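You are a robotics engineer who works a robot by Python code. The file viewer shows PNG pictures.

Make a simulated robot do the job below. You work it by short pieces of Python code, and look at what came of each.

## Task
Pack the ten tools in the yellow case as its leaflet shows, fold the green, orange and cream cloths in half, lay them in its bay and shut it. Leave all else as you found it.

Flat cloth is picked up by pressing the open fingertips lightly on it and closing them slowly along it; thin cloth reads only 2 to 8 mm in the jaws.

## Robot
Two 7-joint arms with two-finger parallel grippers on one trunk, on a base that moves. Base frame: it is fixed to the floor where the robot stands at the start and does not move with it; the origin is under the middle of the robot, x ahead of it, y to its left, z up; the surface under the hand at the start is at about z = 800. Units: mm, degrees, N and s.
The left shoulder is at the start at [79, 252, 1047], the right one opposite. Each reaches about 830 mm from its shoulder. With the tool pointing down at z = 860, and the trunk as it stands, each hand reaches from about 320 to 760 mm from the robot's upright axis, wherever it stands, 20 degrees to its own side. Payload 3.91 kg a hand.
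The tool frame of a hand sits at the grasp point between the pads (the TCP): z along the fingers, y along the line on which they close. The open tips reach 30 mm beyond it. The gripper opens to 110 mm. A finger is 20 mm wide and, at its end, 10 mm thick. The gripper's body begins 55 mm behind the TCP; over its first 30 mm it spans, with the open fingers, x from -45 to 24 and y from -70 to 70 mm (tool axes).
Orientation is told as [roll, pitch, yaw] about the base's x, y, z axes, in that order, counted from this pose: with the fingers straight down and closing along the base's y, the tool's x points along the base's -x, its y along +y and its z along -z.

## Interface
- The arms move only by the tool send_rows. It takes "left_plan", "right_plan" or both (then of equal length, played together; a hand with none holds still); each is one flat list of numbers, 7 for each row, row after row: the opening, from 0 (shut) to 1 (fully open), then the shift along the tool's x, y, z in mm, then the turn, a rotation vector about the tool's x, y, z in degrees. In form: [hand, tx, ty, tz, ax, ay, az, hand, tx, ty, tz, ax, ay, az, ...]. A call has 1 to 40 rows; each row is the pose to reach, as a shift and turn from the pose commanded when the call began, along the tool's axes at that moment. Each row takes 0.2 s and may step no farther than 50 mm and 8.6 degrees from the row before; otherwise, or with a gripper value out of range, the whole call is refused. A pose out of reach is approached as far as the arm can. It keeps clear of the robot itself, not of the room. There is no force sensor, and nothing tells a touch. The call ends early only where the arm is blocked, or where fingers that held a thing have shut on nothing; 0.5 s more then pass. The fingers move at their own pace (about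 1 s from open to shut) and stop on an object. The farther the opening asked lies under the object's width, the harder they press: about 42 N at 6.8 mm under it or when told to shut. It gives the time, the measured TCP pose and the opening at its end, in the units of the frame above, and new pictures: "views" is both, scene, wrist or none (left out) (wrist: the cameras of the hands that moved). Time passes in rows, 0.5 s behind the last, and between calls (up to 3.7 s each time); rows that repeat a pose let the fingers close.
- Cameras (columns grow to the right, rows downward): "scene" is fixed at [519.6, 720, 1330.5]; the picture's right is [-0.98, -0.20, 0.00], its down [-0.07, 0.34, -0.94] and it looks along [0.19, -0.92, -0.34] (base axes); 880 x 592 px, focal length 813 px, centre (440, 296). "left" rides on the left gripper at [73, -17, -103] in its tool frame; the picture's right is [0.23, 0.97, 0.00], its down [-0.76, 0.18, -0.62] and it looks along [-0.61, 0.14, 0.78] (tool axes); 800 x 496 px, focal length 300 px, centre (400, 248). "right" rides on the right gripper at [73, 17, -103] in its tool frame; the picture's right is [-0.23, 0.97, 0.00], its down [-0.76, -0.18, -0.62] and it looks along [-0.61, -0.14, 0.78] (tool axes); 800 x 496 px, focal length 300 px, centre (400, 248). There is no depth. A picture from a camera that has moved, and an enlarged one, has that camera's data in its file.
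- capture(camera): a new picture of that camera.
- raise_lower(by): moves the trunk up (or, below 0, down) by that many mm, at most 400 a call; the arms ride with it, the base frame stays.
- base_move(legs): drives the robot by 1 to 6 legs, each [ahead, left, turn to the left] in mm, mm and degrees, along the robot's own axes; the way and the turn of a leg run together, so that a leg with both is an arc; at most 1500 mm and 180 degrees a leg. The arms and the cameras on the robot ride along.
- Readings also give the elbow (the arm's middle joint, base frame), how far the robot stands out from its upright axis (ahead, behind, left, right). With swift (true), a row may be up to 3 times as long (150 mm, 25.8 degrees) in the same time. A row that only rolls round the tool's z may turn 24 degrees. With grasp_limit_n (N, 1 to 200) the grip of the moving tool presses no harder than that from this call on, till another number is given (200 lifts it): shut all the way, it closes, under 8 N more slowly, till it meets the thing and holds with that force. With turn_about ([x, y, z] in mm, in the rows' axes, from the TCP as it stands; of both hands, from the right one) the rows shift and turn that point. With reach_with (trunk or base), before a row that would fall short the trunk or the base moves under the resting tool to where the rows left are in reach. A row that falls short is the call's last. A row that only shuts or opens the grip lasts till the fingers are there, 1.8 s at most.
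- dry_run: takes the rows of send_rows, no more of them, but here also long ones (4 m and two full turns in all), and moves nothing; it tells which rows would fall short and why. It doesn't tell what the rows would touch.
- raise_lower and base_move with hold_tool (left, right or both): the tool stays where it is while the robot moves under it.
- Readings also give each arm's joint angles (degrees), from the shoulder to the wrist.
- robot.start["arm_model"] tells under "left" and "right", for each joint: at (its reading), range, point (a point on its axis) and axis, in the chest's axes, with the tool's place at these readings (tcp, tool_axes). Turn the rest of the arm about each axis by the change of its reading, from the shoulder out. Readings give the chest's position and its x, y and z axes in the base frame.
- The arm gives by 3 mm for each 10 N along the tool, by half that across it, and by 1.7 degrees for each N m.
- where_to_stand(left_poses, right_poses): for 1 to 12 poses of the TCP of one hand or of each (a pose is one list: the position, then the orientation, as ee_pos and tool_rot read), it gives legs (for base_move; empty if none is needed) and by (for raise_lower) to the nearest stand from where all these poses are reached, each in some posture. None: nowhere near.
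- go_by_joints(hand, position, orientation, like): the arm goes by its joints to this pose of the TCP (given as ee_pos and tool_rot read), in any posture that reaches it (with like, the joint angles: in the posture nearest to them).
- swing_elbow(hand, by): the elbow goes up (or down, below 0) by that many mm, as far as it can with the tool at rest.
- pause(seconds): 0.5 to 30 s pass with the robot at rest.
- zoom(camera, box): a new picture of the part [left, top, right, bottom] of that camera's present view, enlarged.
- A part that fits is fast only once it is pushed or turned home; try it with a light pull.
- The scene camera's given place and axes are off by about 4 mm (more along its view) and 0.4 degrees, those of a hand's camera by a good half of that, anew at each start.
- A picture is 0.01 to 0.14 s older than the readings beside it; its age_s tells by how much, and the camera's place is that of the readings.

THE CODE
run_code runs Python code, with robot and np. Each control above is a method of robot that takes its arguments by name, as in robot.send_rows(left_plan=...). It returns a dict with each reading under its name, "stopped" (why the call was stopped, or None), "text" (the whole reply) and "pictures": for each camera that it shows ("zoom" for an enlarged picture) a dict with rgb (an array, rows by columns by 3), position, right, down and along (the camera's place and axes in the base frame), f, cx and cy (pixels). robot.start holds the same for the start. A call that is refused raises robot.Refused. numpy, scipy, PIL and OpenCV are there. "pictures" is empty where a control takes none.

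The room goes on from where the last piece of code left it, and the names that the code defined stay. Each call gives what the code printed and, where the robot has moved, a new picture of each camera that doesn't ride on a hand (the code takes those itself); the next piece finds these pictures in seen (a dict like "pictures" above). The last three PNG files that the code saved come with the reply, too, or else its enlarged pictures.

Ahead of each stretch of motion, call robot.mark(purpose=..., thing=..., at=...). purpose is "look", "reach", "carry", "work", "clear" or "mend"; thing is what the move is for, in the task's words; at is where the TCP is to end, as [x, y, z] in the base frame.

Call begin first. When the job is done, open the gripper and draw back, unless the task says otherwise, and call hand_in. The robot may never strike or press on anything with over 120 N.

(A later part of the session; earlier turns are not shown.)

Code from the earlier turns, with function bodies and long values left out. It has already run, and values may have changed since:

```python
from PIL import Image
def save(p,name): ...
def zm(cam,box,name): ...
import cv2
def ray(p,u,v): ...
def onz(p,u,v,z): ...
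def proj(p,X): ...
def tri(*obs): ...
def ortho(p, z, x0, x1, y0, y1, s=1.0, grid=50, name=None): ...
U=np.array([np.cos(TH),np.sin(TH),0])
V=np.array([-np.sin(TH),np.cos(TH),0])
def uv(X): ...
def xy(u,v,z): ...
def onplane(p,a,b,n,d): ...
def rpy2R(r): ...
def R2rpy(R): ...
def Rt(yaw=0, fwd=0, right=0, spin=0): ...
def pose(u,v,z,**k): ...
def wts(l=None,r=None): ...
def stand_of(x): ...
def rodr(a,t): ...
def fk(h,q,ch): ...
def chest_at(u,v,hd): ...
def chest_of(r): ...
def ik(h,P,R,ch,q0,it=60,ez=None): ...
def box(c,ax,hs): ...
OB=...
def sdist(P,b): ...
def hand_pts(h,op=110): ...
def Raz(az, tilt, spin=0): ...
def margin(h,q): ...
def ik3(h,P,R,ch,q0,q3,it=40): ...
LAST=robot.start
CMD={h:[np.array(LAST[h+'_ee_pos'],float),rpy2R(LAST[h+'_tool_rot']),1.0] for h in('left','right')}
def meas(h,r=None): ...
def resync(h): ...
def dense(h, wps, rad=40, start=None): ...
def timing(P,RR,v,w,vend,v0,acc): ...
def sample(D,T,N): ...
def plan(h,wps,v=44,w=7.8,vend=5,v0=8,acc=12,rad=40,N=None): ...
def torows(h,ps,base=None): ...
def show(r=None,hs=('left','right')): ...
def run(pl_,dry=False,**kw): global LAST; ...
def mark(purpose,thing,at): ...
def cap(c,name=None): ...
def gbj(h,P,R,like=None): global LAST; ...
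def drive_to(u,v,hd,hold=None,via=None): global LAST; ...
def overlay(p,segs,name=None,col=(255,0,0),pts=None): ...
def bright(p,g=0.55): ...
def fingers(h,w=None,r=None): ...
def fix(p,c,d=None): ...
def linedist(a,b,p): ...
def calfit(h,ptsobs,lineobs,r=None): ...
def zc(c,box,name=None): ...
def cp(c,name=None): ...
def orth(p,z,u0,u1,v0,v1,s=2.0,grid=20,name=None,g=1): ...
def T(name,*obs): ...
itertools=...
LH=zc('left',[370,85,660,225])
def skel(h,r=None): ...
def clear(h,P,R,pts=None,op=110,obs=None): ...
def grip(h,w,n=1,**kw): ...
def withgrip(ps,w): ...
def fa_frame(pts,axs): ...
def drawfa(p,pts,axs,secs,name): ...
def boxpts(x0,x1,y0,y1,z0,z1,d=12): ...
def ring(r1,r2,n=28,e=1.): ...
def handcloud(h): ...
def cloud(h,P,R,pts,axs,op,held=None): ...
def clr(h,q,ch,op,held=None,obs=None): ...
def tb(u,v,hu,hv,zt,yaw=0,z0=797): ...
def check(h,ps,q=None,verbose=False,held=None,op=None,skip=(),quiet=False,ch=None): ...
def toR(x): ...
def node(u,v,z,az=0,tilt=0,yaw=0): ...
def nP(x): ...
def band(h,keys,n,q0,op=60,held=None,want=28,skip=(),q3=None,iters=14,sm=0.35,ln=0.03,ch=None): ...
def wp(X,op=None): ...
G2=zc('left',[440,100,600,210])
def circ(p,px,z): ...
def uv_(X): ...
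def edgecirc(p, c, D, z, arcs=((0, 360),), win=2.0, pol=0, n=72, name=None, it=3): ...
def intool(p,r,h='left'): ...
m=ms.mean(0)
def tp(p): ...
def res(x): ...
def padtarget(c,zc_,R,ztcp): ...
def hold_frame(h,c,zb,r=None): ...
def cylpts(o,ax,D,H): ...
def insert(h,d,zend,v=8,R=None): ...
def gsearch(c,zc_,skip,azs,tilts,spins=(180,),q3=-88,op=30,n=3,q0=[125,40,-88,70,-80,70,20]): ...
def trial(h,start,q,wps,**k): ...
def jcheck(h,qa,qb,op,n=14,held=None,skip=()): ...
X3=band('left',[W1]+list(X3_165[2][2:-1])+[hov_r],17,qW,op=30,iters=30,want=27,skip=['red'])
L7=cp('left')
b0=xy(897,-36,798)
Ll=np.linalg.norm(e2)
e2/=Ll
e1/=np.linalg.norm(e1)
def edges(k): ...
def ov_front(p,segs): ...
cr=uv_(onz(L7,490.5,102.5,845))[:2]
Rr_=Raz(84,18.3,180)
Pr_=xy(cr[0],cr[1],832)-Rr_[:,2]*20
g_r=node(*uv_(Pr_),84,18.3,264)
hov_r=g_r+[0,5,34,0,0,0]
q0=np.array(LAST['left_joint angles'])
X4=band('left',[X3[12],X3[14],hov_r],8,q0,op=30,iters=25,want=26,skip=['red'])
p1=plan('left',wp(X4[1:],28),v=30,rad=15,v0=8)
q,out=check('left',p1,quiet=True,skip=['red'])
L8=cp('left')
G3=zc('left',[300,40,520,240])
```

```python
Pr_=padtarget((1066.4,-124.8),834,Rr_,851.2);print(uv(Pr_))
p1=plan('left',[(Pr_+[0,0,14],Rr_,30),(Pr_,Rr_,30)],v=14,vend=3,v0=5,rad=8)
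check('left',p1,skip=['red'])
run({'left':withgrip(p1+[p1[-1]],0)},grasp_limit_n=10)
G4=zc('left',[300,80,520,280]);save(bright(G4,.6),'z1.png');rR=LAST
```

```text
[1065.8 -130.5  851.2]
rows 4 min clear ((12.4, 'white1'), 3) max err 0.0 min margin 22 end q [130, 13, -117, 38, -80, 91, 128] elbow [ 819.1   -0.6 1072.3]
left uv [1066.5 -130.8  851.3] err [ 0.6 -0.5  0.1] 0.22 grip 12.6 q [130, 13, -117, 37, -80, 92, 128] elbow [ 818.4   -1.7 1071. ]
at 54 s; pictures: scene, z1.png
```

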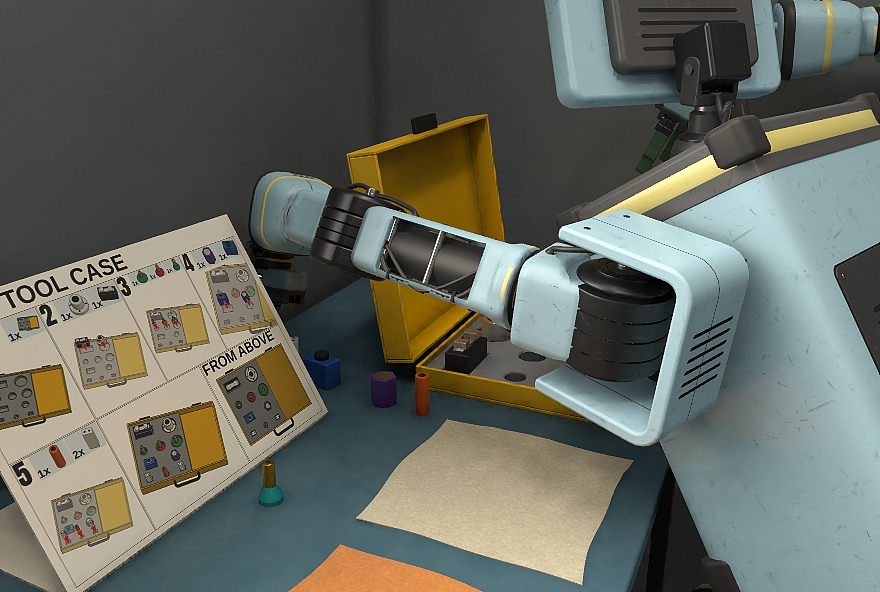

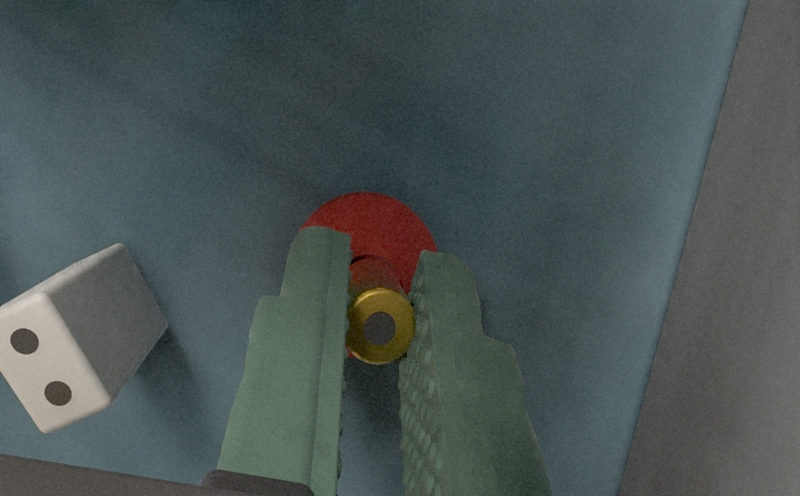

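```python
c,D,_=circ(G4,[(364,328),(380,312),(396,328),(380,345)],843.5);cn,D,_=edgecirc(G4,c,D,843.5,win=1);print(cn,D)
oR,aR=hold_frame('left',cn,793.5,rR);heldR=cylpts(oR,aR,38,8);print(oR)
Rpr=Raz(-35,18.3,180);Ppr=xy(682,-285.5,803)-Rpr@oR;npr=node(*uv_(Ppr),-35,18.3,145)
q0=np.array(LAST['left_joint angles'])
keys=[hov_r,X4[4],X4[1]+[0,0,8,0,0,0],X3[10],X3[7],X3[4],node(770,-110,975,0,10,165),node(700,-220,960,-25,15,150),npr+[0,0,50,0,0,0]]
X5=band('left',keys,22,q0,op=13,held=heldR,iters=30,want=27,skip=['red']);print(X5.round())
from matplotlib.path import Path as MP
```

```text
[1066.75 -125.57] 5.83
[-13.04804734  -0.13635159  56.55473608]
[[1067. -124.  885.    2.  -18.  264.]
 [1060. -123.  910.   -2.  -17.  247.]
 [1049. -122.  935.   -4.  -16.  234.]
 [1035. -120.  958.   -5.  -14.  225.]
 [1019. -113.  977.   -6.  -12.  217.]
 [1001. -103.  991.   -6.   -9.  211.]
 [ 982.  -90. 1000.   -5.   -6.  205.]
 [ 961.  -78. 1005.   -4.   -2.  200.]
 [ 937.  -67. 1007.   -3.    2.  195.]
 [ 911.  -61. 1007.   -1.    4.  189.]
 [ 884.  -60. 1004.    1.    7.  184.]
 [ 857.  -63. 1000.    3.    8.  179.]
 [ 831.  -72.  995.    6.    9.  174.]
 [ 807.  -85.  988.    7.   10.  170.]
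 [ 785. -103.  981.    9.   10.  166.]
 [ 765. -124.  972.   10.   10.  162.]
 [ 747. -147.  963.   11.   10.  159.]
 [ 730. -172.  953.   12.   10.  156.]
 [ 716. -198.  943.   13.   10.  153.]
 [ 702. -226.  932.   14.   10.  150.]
 [ 690. -254.  922.   14.   10.  148.]
 [ 678. -283.  911.   15.   10.  145.]]
Traceback (most recent call last):
  File "code72", line 8, in <module>
    from matplotlib.path import Path as MP
ModuleNotFoundError: No module named 'matplotlib'
at 54 s; pictures: none, as the robot has not moved
```

```python
def camat(h,P,R):
    sg=np.array([1,1,1]) if h=='left' else np.array([1,-1,1])
    rt=m[3:6]*sg*(1 if h=='left' else -1)
    return dict(position=P+R@(m[:3]*sg),right=R@rt,down=R@(m[6:9]*sg),along=R@(m[9:]*sg),f=300.5,cx=400,cy=248)
MASK=np.ones((496,800),np.uint8);cv2.fillPoly(MASK,[np.array([(0,430),(88,330),(160,250),(310,265),(365,165),(440,175),(490,298),(630,322),(685,402),(790,496),(0,496)])],0)
def cover(P,R,pts_):
    c=camat('left',P,R);q=proj(c,pts_);ok=((pts_-c['position'])@c['along']>0)&(q[:,0]>0)&(q[:,0]<799)&(q[:,1]>0)&(q[:,1]<495)
    ok[ok]=MASK[q[ok,1].astype(int),q[ok,0].astype(int)]>0
    s=np.linspace(0,1,60)[:,None,None];Lr=c['position']+(pts_-c['position'])*s
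    ok&=(sdist(Lr,box(OB['lidback'][0]-OB['lidback'][1][:,0]*20,OB['lidback'][1].T,[24,214,154])).min(0)>0)
    return ok
gp=np.array([xy(u,v,830) for u in range(890,1060,20) for v in range(-610,-320,20)])
for i,x in enumerate(X5[:11]):print(i,x.round(),cover(*nP(x),gp).mean().round(2),[cover(*nP(x+[0,0,0,0,0,d]),gp).mean().round(2) for d in(-10,-20,-30)],cover(*nP(x+[0,0,0,-6,0,-10]),gp).mean().round(2))
```

```text
0 [1067. -124.  885.    2.  -18.  264.] 0.0 [np.float64(0.0), np.float64(0.0), np.float64(0.0)] 0.0
1 [1060. -123.  910.   -2.  -17.  247.] 0.0 [np.float64(0.0), np.float64(0.0), np.float64(0.0)] 0.0
2 [1049. -122.  935.   -4.  -16.  234.] 0.0 [np.float64(0.0), np.float64(0.0), np.float64(0.07)] 0.0
3 [1035. -120.  958.   -5.  -14.  225.] 0.0 [np.float64(0.0), np.float64(0.19), np.float64(0.42)] 0.0
4 [1019. -113.  977.   -6.  -12.  217.] 0.01 [np.float64(0.25), np.float64(0.56), np.float64(0.61)] 0.32
5 [1001. -103.  991.   -6.   -9.  211.] 0.27 [np.float64(0.64), np.float64(0.76), np.float64(0.49)] 0.72
6 [ 982.  -90. 1000.   -5.   -6.  205.] 0.66 [np.float64(0.89), np.float64(0.64), np.float64(0.37)] 0.84
7 [ 961.  -78. 1005.   -4.   -2.  200.] 0.97 [np.float64(0.81), np.float64(0.5), np.float64(0.27)] 0.7
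8 [ 937.  -67. 1007.   -3.    2.  195.] 0.93 [np.float64(0.67), np.float64(0.39), np.float64(0.21)] 0.56
9 [ 911.  -61. 1007.   -1.    4.  189.] 0.81 [np.float64(0.52), np.float64(0.29), np.float64(0.13)] 0.39
10 [ 884.  -60. 1004.    1.    7.  184.] 0.67 [np.float64(0.35), np.float64(0.17), np.float64(0.04)] 0.25
at 54 s; pictures: none, as the robot has not moved
```

```python
p1=plan('left',wp(X5[:8]),v=36,rad=15,vend=12)
q,out=check('left',p1,quiet=True,skip=['red'],held=heldR,op=13);print([(o[0],o[3]) for o in out],q.round())
assert min(out)[0][0]>12
mark('carry','the red tool',Ppr)
run({'left':p1})
L9=cp('left');save(bright(L9,.55),'l1.png')
orth(L9,800,820,1160,-640,60,1.6,grid=50,name='a.png',g=.5)
```

```text
[((22.0, 'lidback'), 23), ((13.9, 'leaflet'), 21), ((12.3, 'leaflet'), 19), ((17.6, 'leaflet'), 17), ((21.3, 'white1'), 15), ((25.4, 'lidback'), 13), ((27.3, 'leaflet'), 11), ((25.4, 'leaflet'), 11), ((25.3, 'leaflet'), 11), ((28.4, 'leaflet'), 12), ((26.6, 'leaflet'), 14), ((29.8, 'leaflet'), 15)] [ 148.   41. -103.   80.  -70.  100.   81.]
left uv [ 960.3  -77.9 1005. ] err [-0.5 -0.3  0. ] 0.39 grip 10.1 q [148, 41, -104, 81, -69, 99, 81] elbow [ 798.7  167.  1153.9]
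at 56 s; pictures: scene, l1.png, a.png
```

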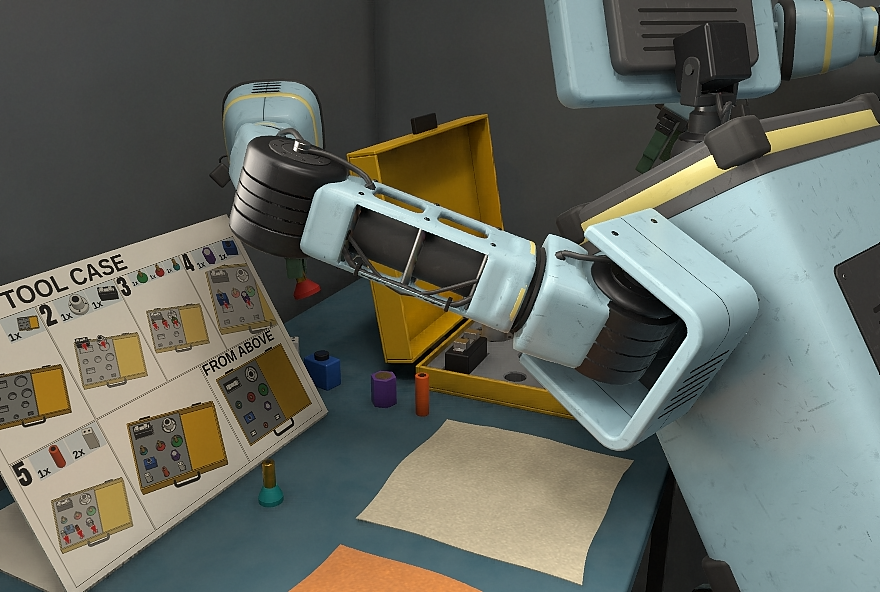

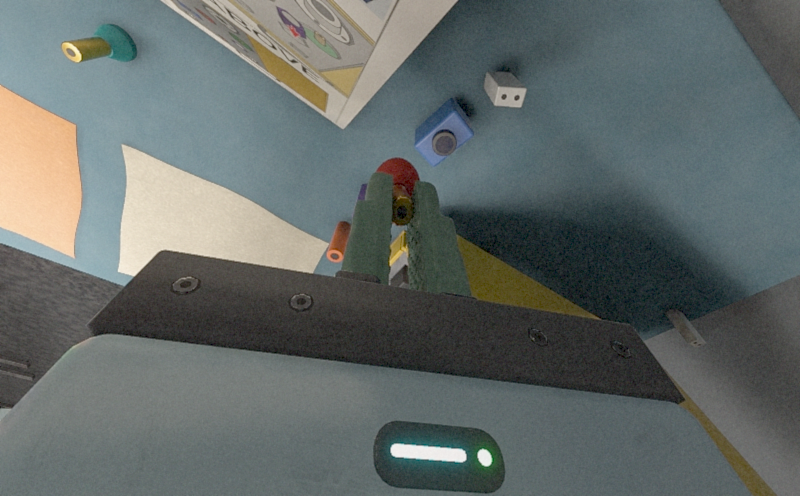

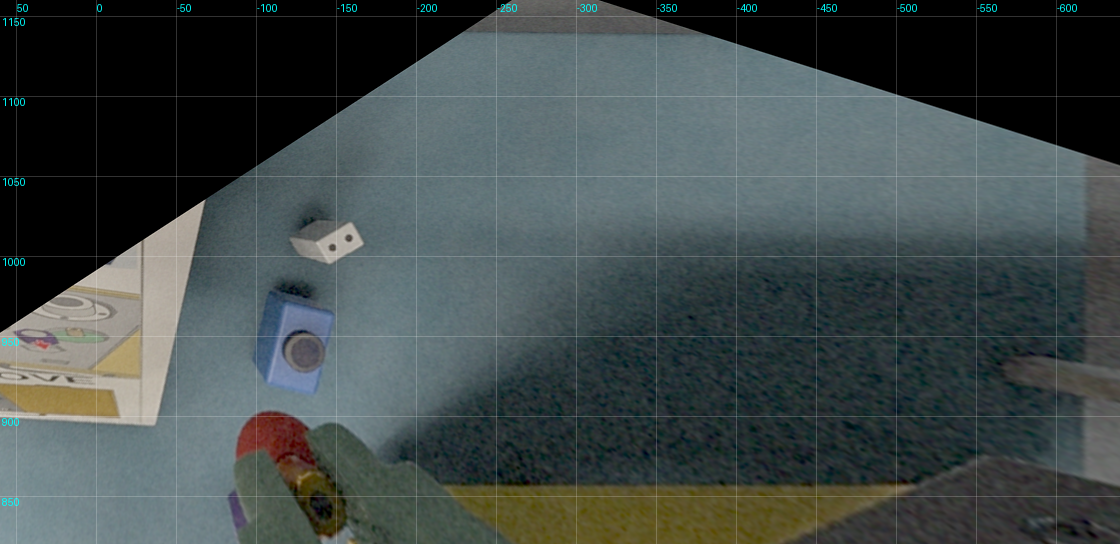

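```python
W2=zc('left',[630,285,763,368]);save(bright(W2,.45),'z1.png')
orth(W2,797,880,980,-680,-540,6,grid=10,name='a.png',g=.45)
print(uv(W2['position']))
p1=plan('left',wp(X5[8:])+[(Ppr+[0,0,34],Rpr)],v=44,rad=15,v0=12)
q,out=check('left',p1,quiet=True,skip=['red'],held=heldR,op=13);print([(o[0],o[3]) for o in out],q.round())
assert min(out)[0][0]>12
run({'left':p1})
C4=zc('left',[260,0,560,260]);save(bright(C4,.6),'z2.png');r4=LAST
```

```text
[1028.2  -41.5 1104.7]
[((30.3, 'leaflet'), 17), ((22.3, 'lidback'), 19), ((28.6, 'lidL'), 19), ((31.6, 'lidL'), 19), ((27.8, 'lidL'), 18), ((52.1, 'lidL'), 14), ((26.6, 'lidL'), 10), ((36.2, 'black'), 10), ((24.4, 'black'), 11), ((29.8, 'black'), 14), ((41.4, 'black'), 18), ((51.1, 'black'), 20), ((49.3, 'black'), 20)] [ 144.   12. -102.  124.  -95.   75.  101.]
left uv [ 678.  -282.3  894.5] err [ 0.6  0.1 -0.3] 0.32 grip 10.1 q [141, 12, -100, 124, -96, 78, 100] elbow [ 804.4   -3.4 1145. ]
at 59 s; pictures: scene, z1.png, a.png, z2.png
```

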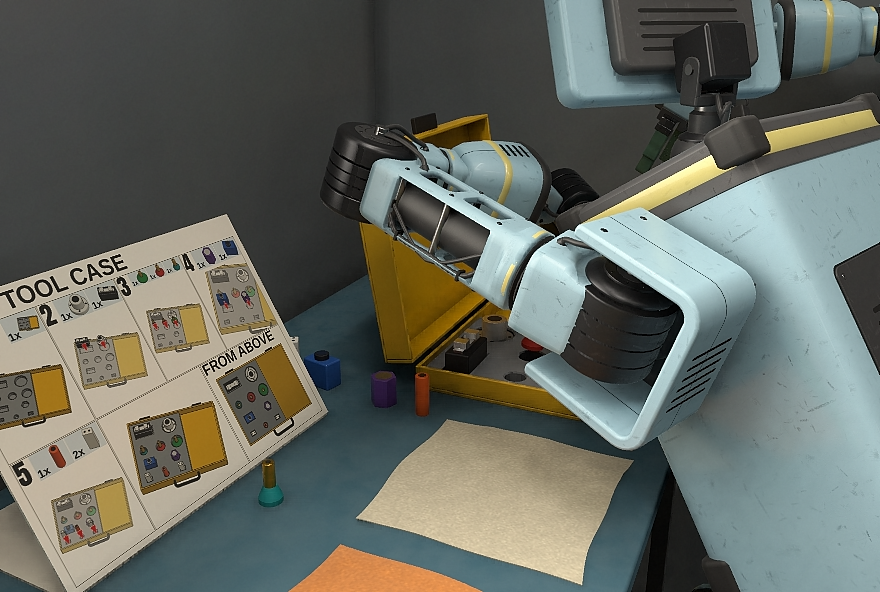

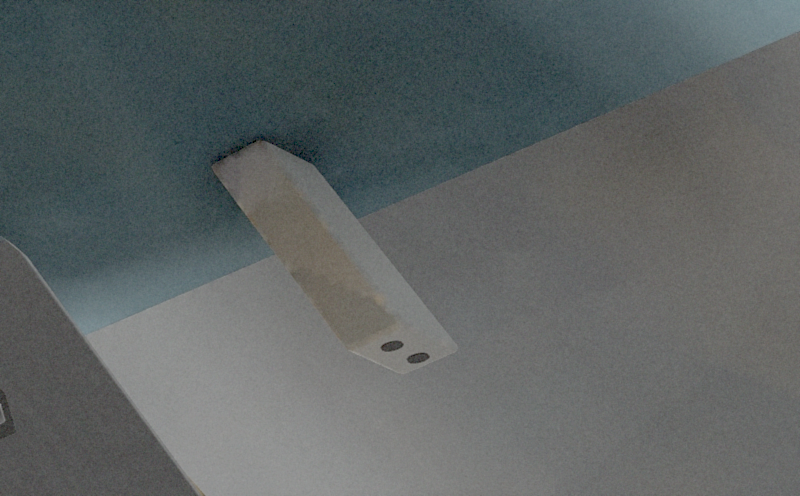

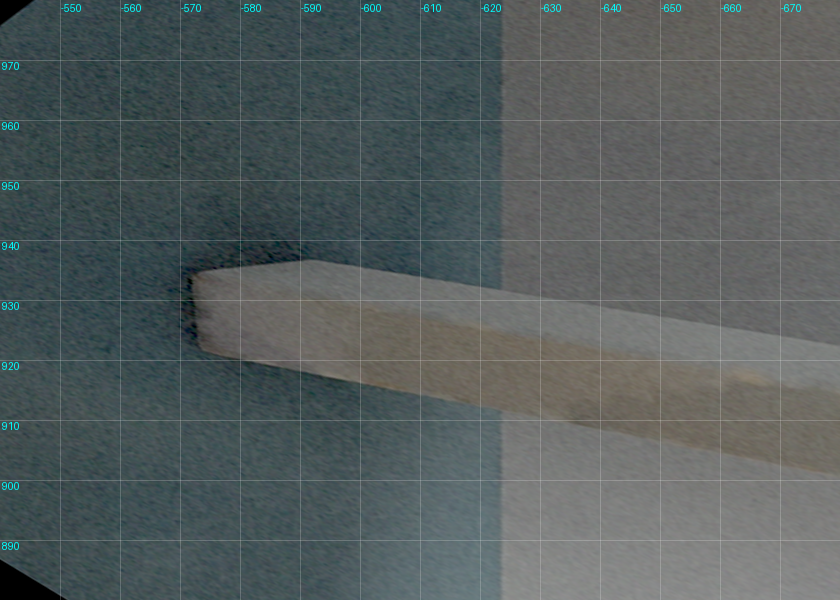

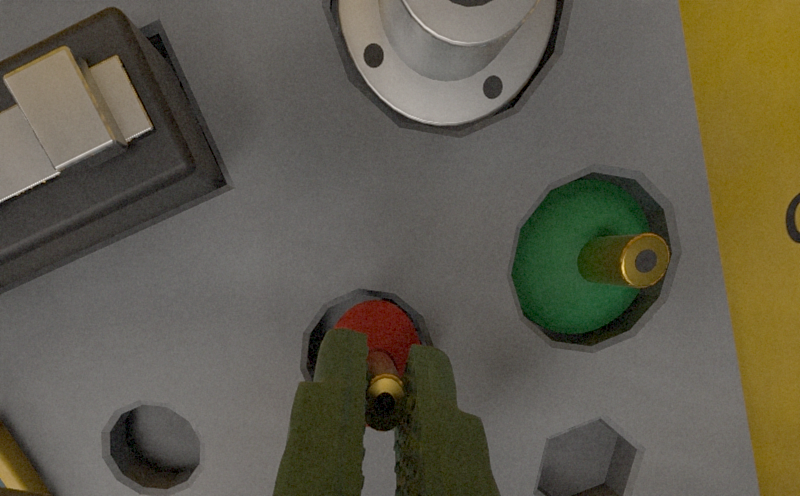

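```python
G5=zc('left',[300,80,520,280]);
Image.fromarray(np.hstack([bright(G4,.5)['rgb'][150:420,260:500],bright(G5,.5)['rgb'][150:420,260:500]])).resize((1200,675),Image.BICUBIC).save('z1.png')
orth(C4,822,600,760,-400,-180,5,grid=10,name='a.png',g=.6)
SC=zc('scene',[480,300,590,390]);save(bright(SC,.6),'z2.png')
```

```text
at 59 s; pictures: z1.png, a.png, z2.png
```

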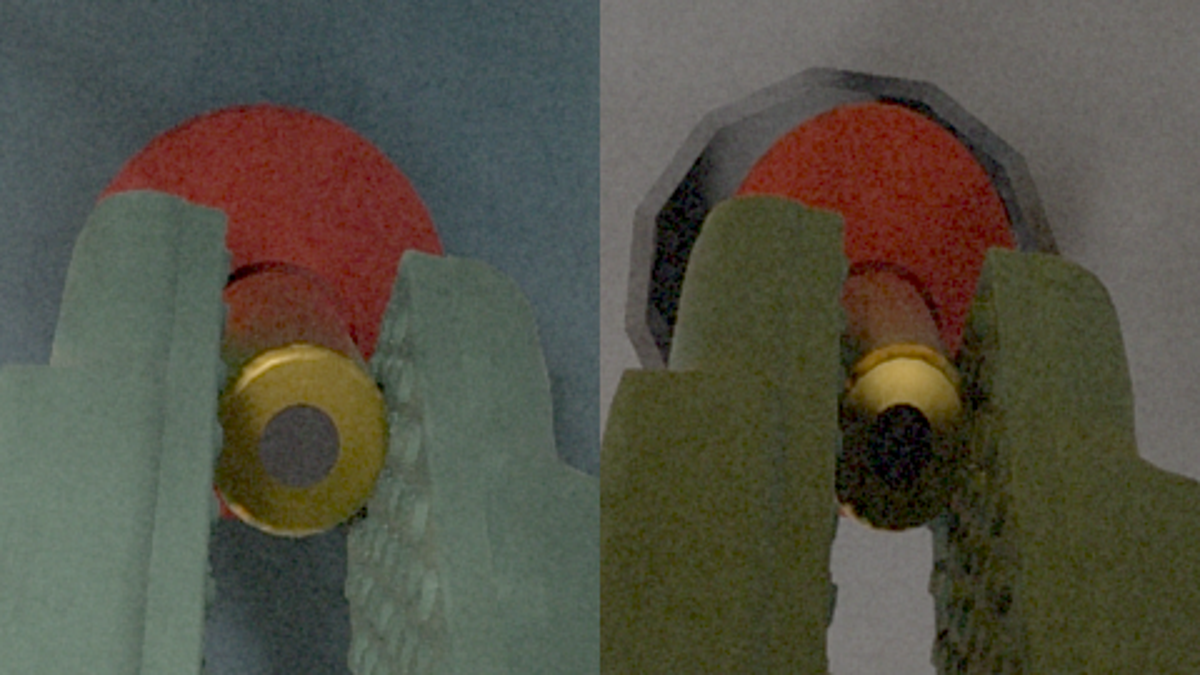

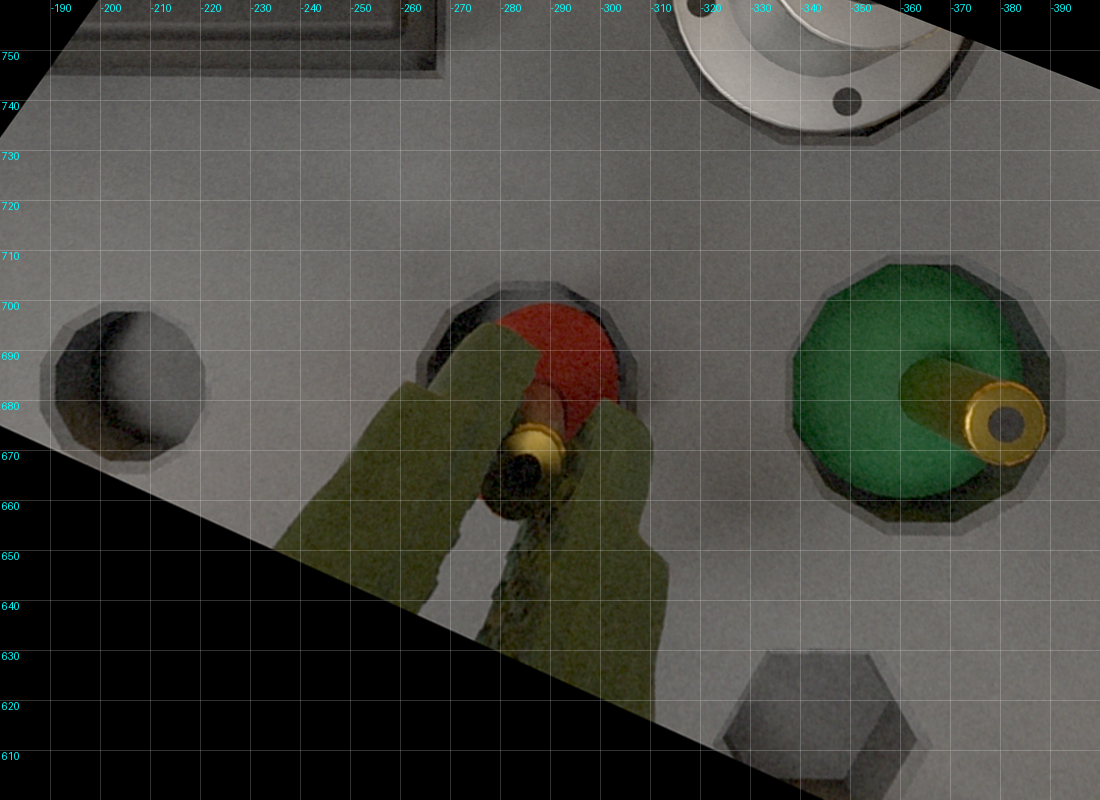

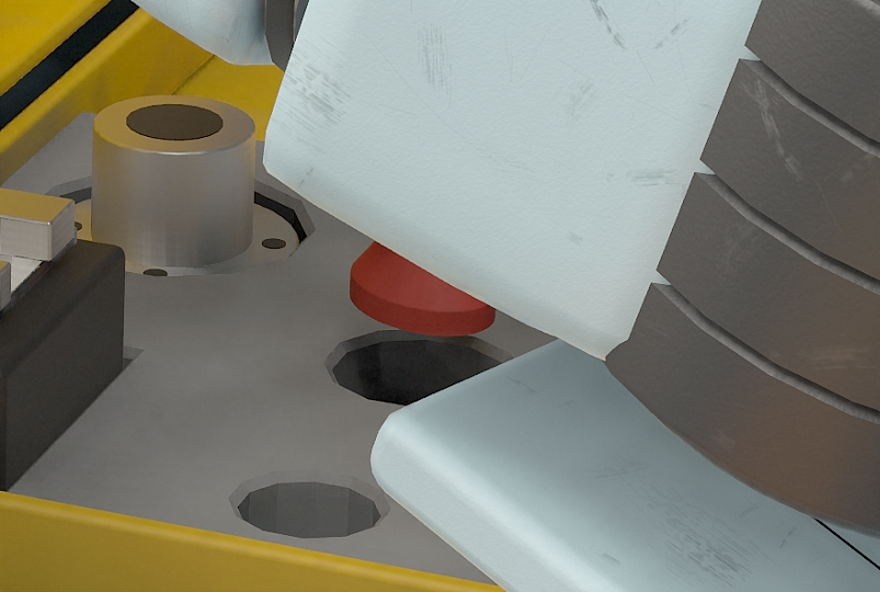

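```python
P,R=meas('left');b=uv_(P+R@oR);d=np.array([681.8,-285.3])-b[:2];print(b,d)
run({'left':insert('left',d,P[2]-(b[2]-802.5),v=10)})
C6=zc('left',[260,0,560,260]);save(bright(C6,.6),'z1.png')
```

```text
[ 682.22022959 -285.21673117  836.68103694] [-0.42022959 -0.08326883]
left uv [ 677.1 -282.4  861.8] err [0.1 0.2 1.5] 0.19 grip 10.1 q [139, 11, -104, 124, -102, 76, 103] elbow [ 806.4  -12.1 1129.9]
at 60 s; pictures: scene, z1.png
```

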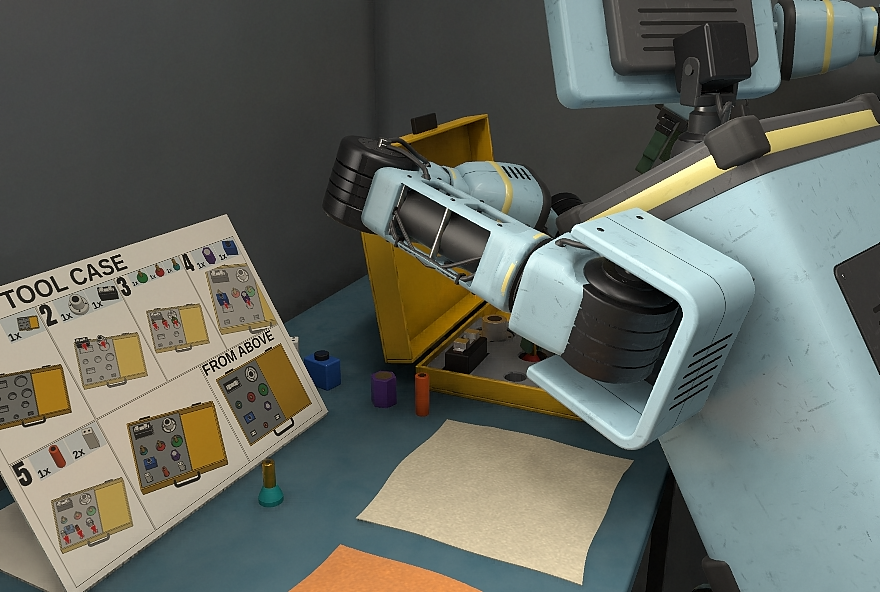

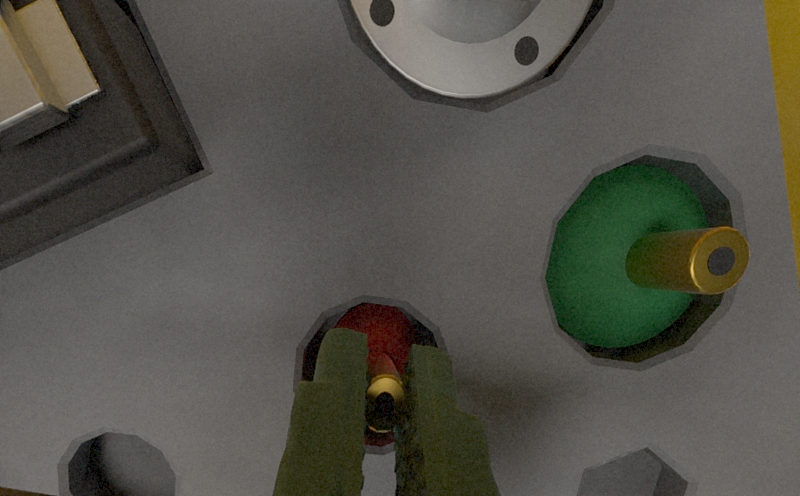

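```python
OB['red']=tb(682,-285,7,7,855)
def go(h,p,minc=12,**k):
    kw={a:k.pop(a) for a in('grasp_limit_n',) if a in k}
    q,out=check(h,p,quiet=True,**k);print('rows',len(p),'clear',min(out)[:2],'err',max(o[2] for o in out),'margin',min(o[3] for o in out))
    assert min(out)[0][0]>minc and max(o[2] for o in out)<1.5,[(o[0],o[2],o[3]) for o in out]
    return run({h:p},**kw)
mark('clear','the red tool',CMD['left'][0]+[0,0,45])
grip('left',30)
Rg=Rt(yaw=125)
p1=plan('left',[(CMD['left'][0]+[0,0,72],Rpr,30),(xy(715,-150,945),Rt(yaw=138,fwd=7,right=5),32),(xy(815,50,935),Rg,32),(xy(847,163,922),Rg,32),(xy(847,163,888),Rg,32)],v=46,rad=45)
mark('reach','the teal tool',xy(847,163,851))
go('left',p1,skip=['red','teal'])
G3=zc('left',[300,20,520,220]);save(bright(G3,.7),'z1.png')
```

```text
left uv [ 677.1 -282.3  860.7] err [0.1 0.3 0.4] 0.19 grip 29.9 q [139, 11, -104, 124, -102, 76, 103] elbow [ 806.5  -12.3 1128.8]
rows 16 clear ((18.4, 'lidL'), 6) err 0.0 margin 12
left uv [847.2 163.2 887.5] err [ 0.2  0.2 -0.5] 0.3 grip 32.8 q [136, 93, -97, 122, -87, 96, -4] elbow [ 633.9  382.4 1045.9]
at 65 s; pictures: scene, z1.png
```

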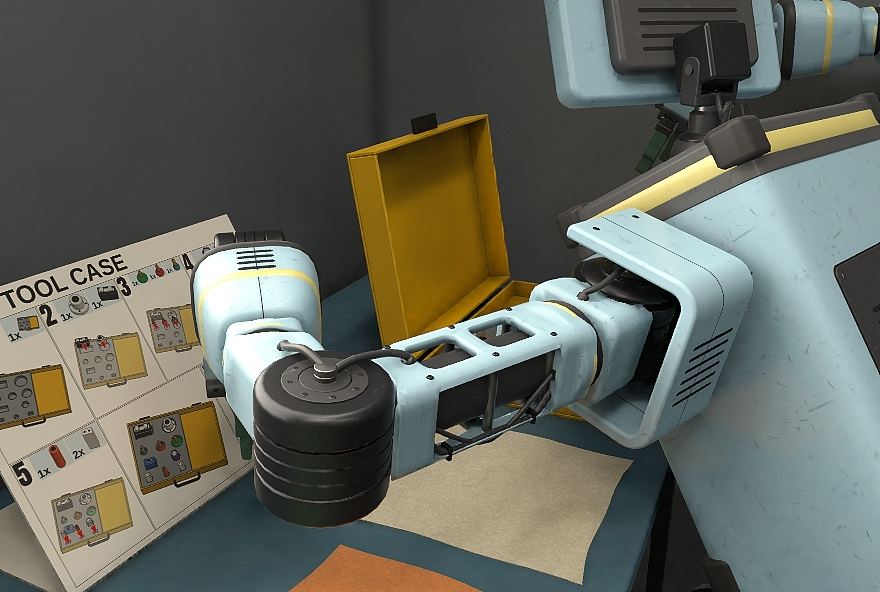

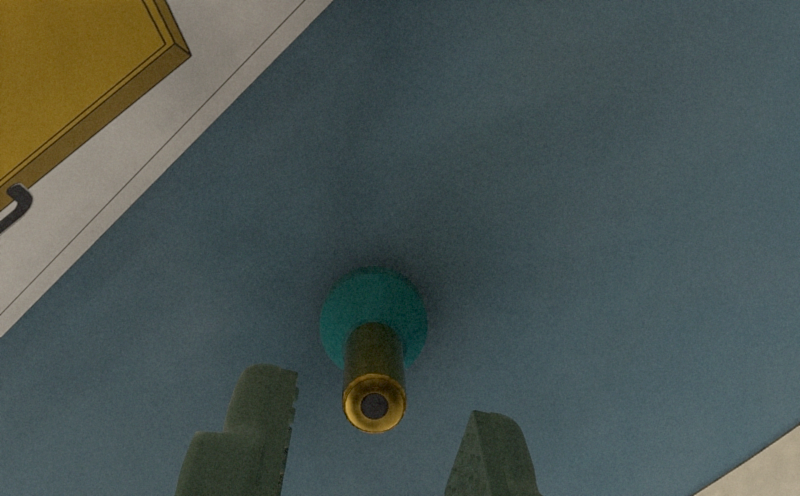

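```python
c,D,_=circ(G3,[(361,406),(375,393),(388,406),(375,419)],844.5);cT,D,_=edgecirc(G3,c,D,844.5,win=1);print(cT,D)
c,D,_=circ(G3,[(320,320),(374,272),(428,320),(335,357)],800.5);print(edgecirc(G3,c,D,800.5,arcs=[(0,90),(160,250)],win=1))
assert np.linalg.norm(cT-[847,163])<5
Pg=xy(cT[0],cT[1],850.5)
p1=plan('left',[(Pg+[0,0,20],Rg,32),(Pg,Rg,32)],v=18,vend=3,v0=5,rad=10)
run({'left':withgrip(p1+[p1[-1]],0)},grasp_limit_n=10)
G4=zc('left',[300,80,520,280]);save(bright(G4,.7),'z1.png');rG=LAST
assert 8<LAST['left_grip_width']<15
oG,aG=hold_frame('left',cT,794.5,rG);heldG=cylpts(oG,aG,28,8);print(oG)
OB.pop('teal')
Rpg=Rt(yaw=125);Ppg=xy(682.4,-204.8,804)-Rpg@oG
p1=plan('left',[(Pg+[0,0,65],Rg),(xy(815,50,940),Rg),(xy(705,-150,940),Rg),(Ppg+[0,0,62],Rpg),(Ppg+[0,0,36],Rpg)],v=46,rad=45)
mark('carry','the teal tool',Ppg)
go('left',p1,held=heldG,op=10)
C4=zc('left',[260,0,560,260]);save(bright(C4,.6),'z2.png');r4=LAST
orth(C4,822,650,720,-245,-170,10,grid=5,name='a.png',g=.6)
```

```text
[846.59 163.21] 6.07
(array([846.68, 163.37]), np.float64(28.28), 0.12)
left uv [847.  163.2 850.8] err [ 0.4 -0.1  0.3] 0.17 grip 13.3 q [132, 94, -99, 122, -91, 90, -4] elbow [ 631.6  383.9 1044.1]
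[-0.17386922  0.22798568 56.30087287]
rows 14 clear ((26.8, 'lidL'), 8) err 0.0 margin 10
left uv [ 682.9 -205.1  895.6] err [ 0.1 -0.3 -0.7] 0.24 grip 13.7 q [138, 25, -97, 127, -79, 82, 67] elbow [ 820.8   68.6 1124.1]
at 70 s; pictures: scene, z1.png, z2.png, a.png
```

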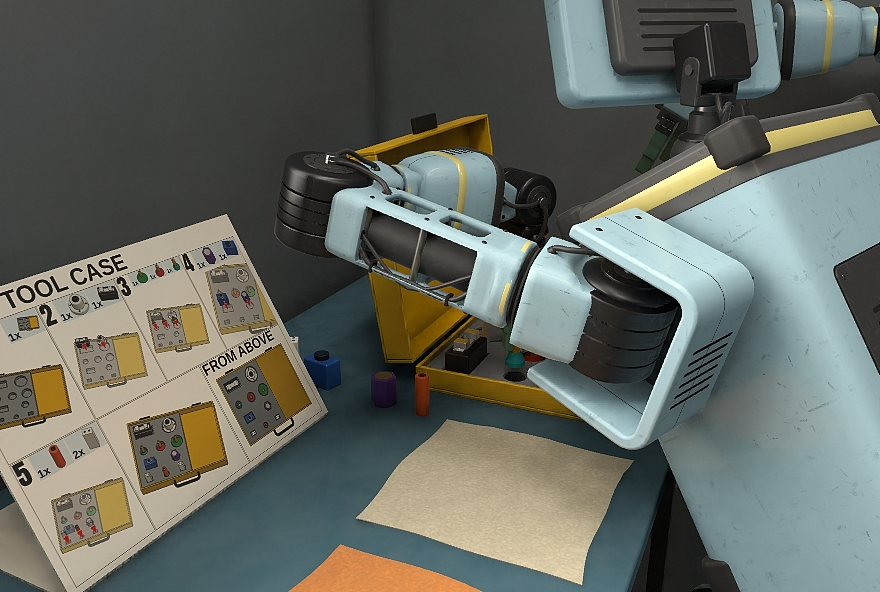

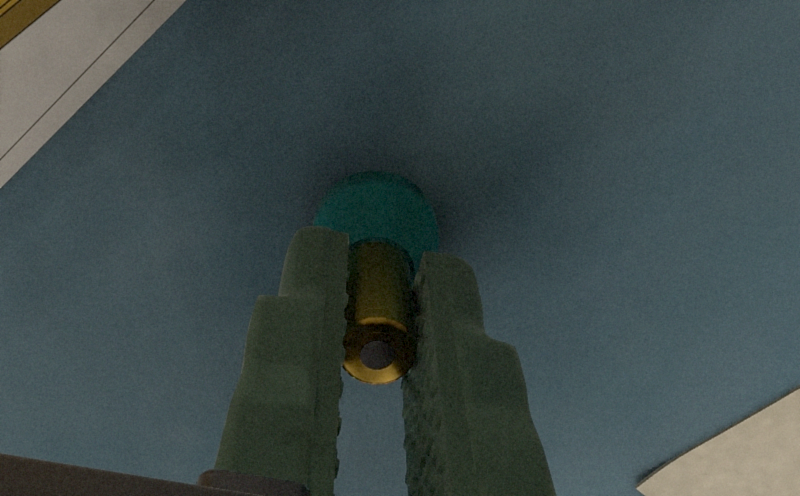

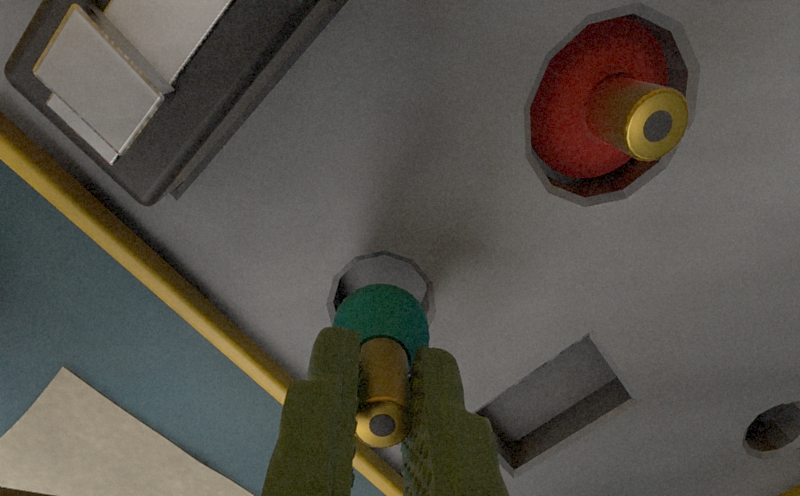

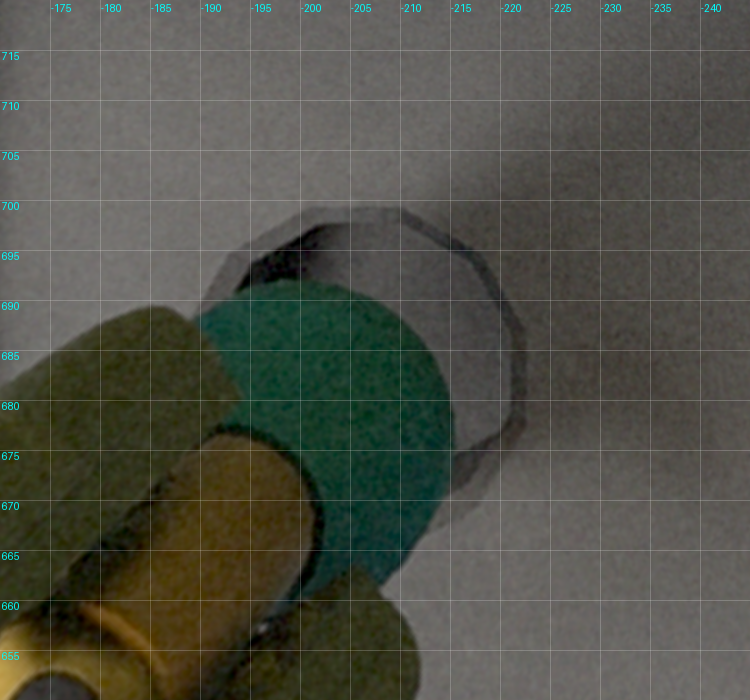

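```python
P,R=meas('left');b=uv_(P+R@oG);d=np.array([682.2,-205.4])-b[:2];print(b,d,uv(onz(C4,381,425,b[2]+50)))
run({'left':insert('left',d,P[2]-(b[2]-802.7),v=10)})
C6=zc('left',[260,0,560,260]);save(bright(C6,.6),'z1.png')
orth(G2,837,815,870,-130,-70,10,grid=5,name='a.png',g=.7)
orth(LH,837,815,870,-130,-70,10,grid=5,name='b.png',g=.6)
```

```text
[ 682.55691358 -205.24166131  839.29939308] [-0.35691358 -0.15833869] [ 682.1 -205.   889.3]
left uv [ 682.5 -205.2  858.8] err [ 0.1 -0.3 -0.2] 0.24 grip 13.7 q [135, 25, -101, 127, -85, 79, 68] elbow [ 823.9   64.  1106.1]
at 72 s; pictures: scene, z1.png, a.png, b.png
```

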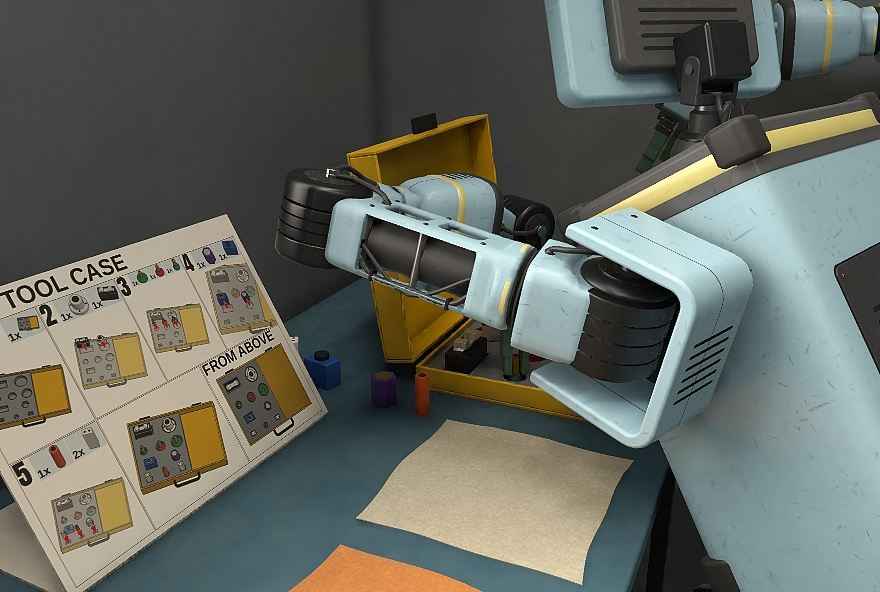

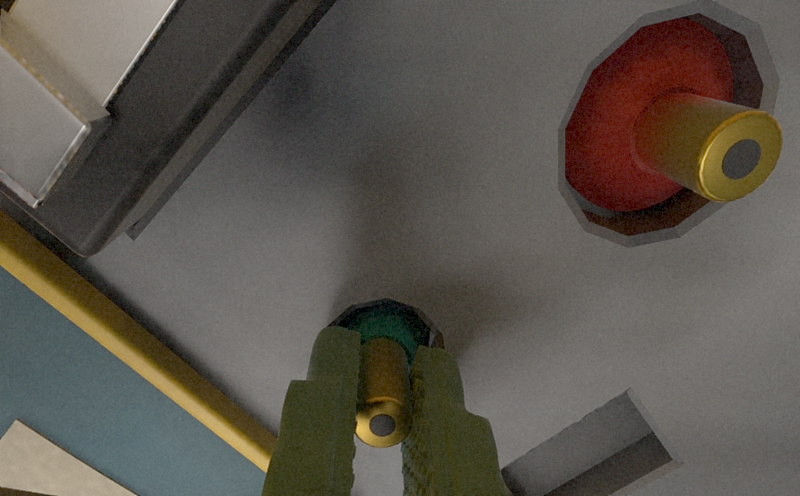

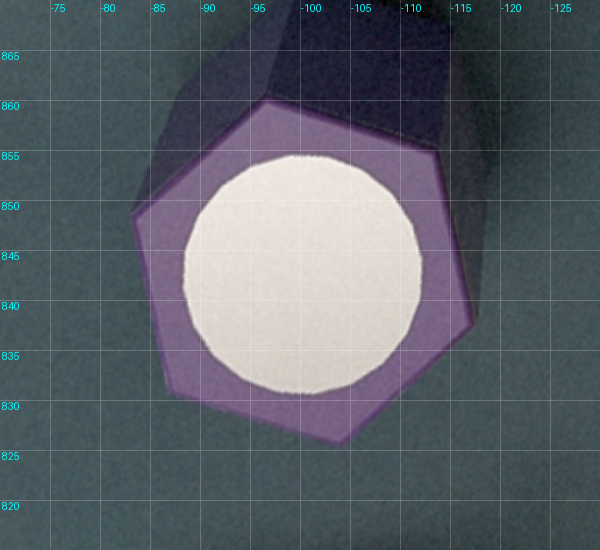

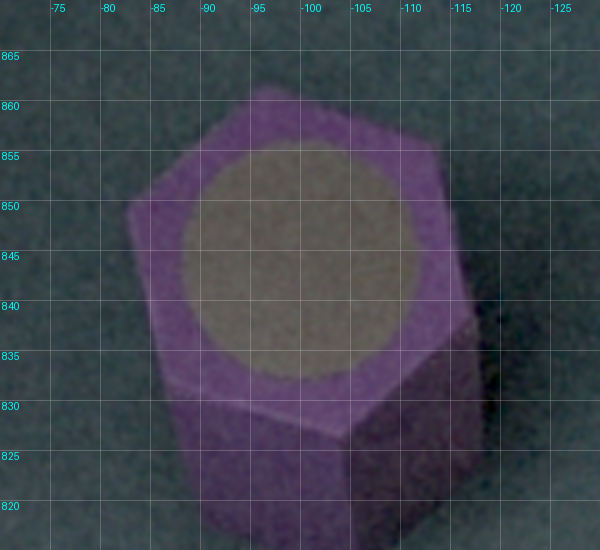

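```python
OB['teal']=tb(682,-205,7,7,855)
OB['orange']=tb(779,-93,9,9,854)
gsearch((841,-100.5),829,['hex'],(-107.7,-47.7,12.3,72.3,132.3),(0,10,15,20,25,30),spins=(180,),n=2,q3=-98,op=46)
def gs0(c,zc_,skip,az,tilts,op,q3=-98):
    ch=chest_of(LAST);obs={k:b for k,b in OB.items() if k not in skip}
    for t in tilts:
        R=Raz(az,t,0);q,e,pts=ik3('left',xy(c[0],c[1],zc_)-R[:,2]*20,R,ch,[130,50,q3,110,-80,80,az-80],q3);print(az,t,round(e),clr('left',q,ch,op,obs=obs),q.round())
gs0((841,-100.5),829,['hex'],-47.7,(0,10,20),46)
```

```text
[((3.2, 'lidL'), -107.7, 0, 180, [128, 50, -98, 116, -89, 85, -19]), ((1.6, 'lidL'), 72.3, 0, 180, [128, 50, -98, 116, -89, 85, 161])]
[((-2.3, 'lidL'), -47.7, 10, 180, [128, 55, -98, 124, -97, 78, 44]), ((-2.6, 'lidL'), 12.3, 10, 180, [128, 49, -98, 122, -99, 88, 109])]
[((3.4, 'lidL'), -47.7, 15, 180, [127, 58, -98, 127, -102, 74, 46]), ((-2.4, 'lidL'), 12.3, 15, 180, [127, 48, -98, 125, -104, 90, 112])]
[((12.3, 'lidL'), -47.7, 20, 180, [126, 60, -98, 130, -107, 71, 48]), ((-2.1, 'lidL'), 12.3, 20, 180, [126, 47, -98, 127, -110, 93, 116])]
[((9.8, 'orange'), -47.7, 25, 180, [125, 63, -98, 133, -113, 68, 50]), ((0.7, 'lidL'), -107.7, 25, 180, [125, 63, -98, 117, -77, 63, -35])]
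[((12.8, 'lidL'), -107.7, 30, 180, [124, 66, -98, 117, -74, 59, -40]), ((6.7, 'orange'), -47.7, 30, 180, [123, 65, -98, 136, -119, 64, 52])]
-47.7 0 0 (0.5, 'lidL') [ 128.   50.  -98.  116.  -89.   85. -139.]
-47.7 10 0 (11.4, 'lidL') [ 128.   55.  -98.  124.  -97.   78. -136.]
-47.7 20 0 (13.2, 'orange') [ 126.   60.  -98.  130. -107.   71. -132.]
at 72 s; pictures: none, as the robot has not moved
```

```python
def dr(h,wps,**k):
    p=plan(h,wps,v=200,w=30,acc=200,v0=100,vend=100);return run({h:p},dry=True)
up=(CMD['left'][0]+[0,0,70],CMD['left'][1])
for nm,(u,v,z),R in [('hex -90',(612,-338,858),Raz(-90,22,180)),('hex -30',(605,-342,858),Raz(-30,22,180)),('blue 90',(613,-225,858),Raz(-90,8,180)),('wL vert',(548,-205,860),Rt(yaw=90)),('wL -90 16',(548,-200,860),Raz(-90,16,180)),('wL 90 16',(548,-210,860),Raz(90,16,180)),('wL 0 8',(545,-205,860),Raz(0,8,180)),('wL 180 8',(551,-205,860),Raz(180,8,180)),('or vert',(548,-285,862),Rt(yaw=90)),('or 15',(548,-280,862),Raz(-90,15,180)),('wR',(548,-365,862),Rt(yaw=90))]:
    Rm=Rt(yaw=190) if nm=='wL 90 16' else R
    print(nm,':',dr('left',[up,(xy(u+30,v,z+60),Rm),(xy(u,v,z+40),R),(xy(u,v,z),R)])[:330])
```

```text
hex -90 : every row is in reach
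hex -30 : every row is in reach
blue 90 : every row is in reach
wL vert : left hand would fall short: row 2 (row 2: the arm would meet the robot's body; short by 10.0 mm and 2.0 degrees; the last pose is in reach with the trunk moved by 50.0 mm; with reach_with the robot looks for a place from which the rows are in reach)
wL -90 16 : left hand would fall short: row 3 (row 3: the arm would meet the robot's body; short by 79.0 mm and 8.0 degrees; the last pose is in reach with the trunk moved by 100.0 mm; with reach_with the robot looks for a place from which the rows are in reach)
wL 90 16 : left hand would fall short: row 4, 5, 6 (row 4: the arm would meet the robot's body; short by 14.0 mm and 28.0 degrees; another posture of the arm reaches the last pose; with reach_with the robot looks for a place from which the rows are in reach)
wL 0 8 : left hand would fall short: row 3 (row 3: the arm would meet the robot's body; short by 81.0 mm and 13.0 degrees; the last pose is in reach with the trunk moved by 50.0 mm; with reach_with the robot looks for a place from which the rows are in reach)
wL 180 8 : every row is in reach
or vert : every row is in reach
or 15 : every row is in reach
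wR : every row is in reach
at 72 s; pictures: scene
```

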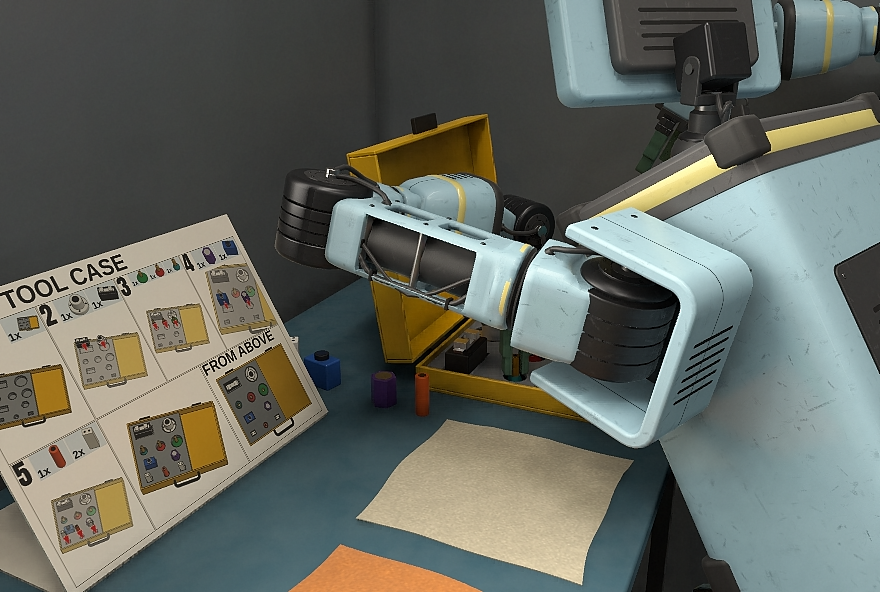

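```python
mark('clear','the teal tool',CMD['left'][0]+[0,0,45])
grip('left',30)
Rh=Raz(-47.7,22,180);Ph=padtarget((841,-100.5),828,Rh,848.5);print(uv(Ph))
nh=node(*uv_(Ph),-47.7,22,132.3)
q0=np.array(LAST['left_joint angles'])
X6=band('left',[node(684,-202,915,0,0,125),node(720,-110,940,-47,15,130),nh+[-8,10,50,0,0,0]],8,q0,op=46,iters=20,want=24,skip=['hex','teal']);print(X6.round())
p1=plan('left',[(xy(683,-204,900),None,32)]+wp(X6[1:],46),v=42,rad=20)
q=check('left',p1,skip=['hex','teal']);check('left',[(Ph+(nP(X6[-1])[0]-Ph)*t,Rh,46/110) for t in(.75,.5,.25,0)],q=q,skip=['hex'],verbose=True)
print(run({'left':p1+[(Ph,Rh,.4)]},dry=True))
```

```text
left uv [ 682.5 -205.3  858.7] err [ 0.1 -0.4 -0.3] 0.24 grip 30.6 q [135, 25, -101, 127, -85, 79, 68] elbow [ 823.9   64.  1106.1]
[835.4 -94.4 848.5]
[[ 684. -202.  915.    0.    0.  125.]
 [ 702. -178.  917.    2.    4.  130.]
 [ 720. -155.  919.    4.    8.  134.]
 [ 738. -133.  919.    5.   11.  137.]
 [ 757. -115.  918.    7.   14.  138.]
 [ 779. -101.  913.   10.   15.  138.]
 [ 803.  -91.  907.   12.   16.  136.]
 [ 827.  -84.  898.   15.   16.  132.]]
rows 9 min clear ((20.1, 'lidL'), 4) max err 0.0 min margin 6 end q [137, 63, -100, 134, -100, 72, 47] elbow [ 762.   276.2 1085.2]
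0 [829.4 -86.9 886. ] (19.2, 'orange') 0.0 [ 136   63 -101  134 -102   71   48] [ 764.7  273.4 1080.8]
1 [831.4 -89.4 873.5] (15.9, 'orange') 0.0 [ 134   62 -102  133 -104   70   49] [ 767.3  270.3 1076.3]
2 [833.4 -91.9 861. ] (13.7, 'orange') 0.0 [ 133   62 -103  133 -106   68   49] [ 770.1  267.1 1071.6]
3 [835.4 -94.4 848.5] (11.7, 'orange') 0.0 [ 131   61 -104  132 -108   67   50] [ 772.8  263.6 1066.9]
rows 4 min clear ((11.7, 'orange'), 3) max err 0.0 min margin 10 end q [131, 61, -104, 132, -108, 67, 50] elbow [ 772.8  263.6 1066.9]
every row is in reach
at 72 s; pictures: scene
```

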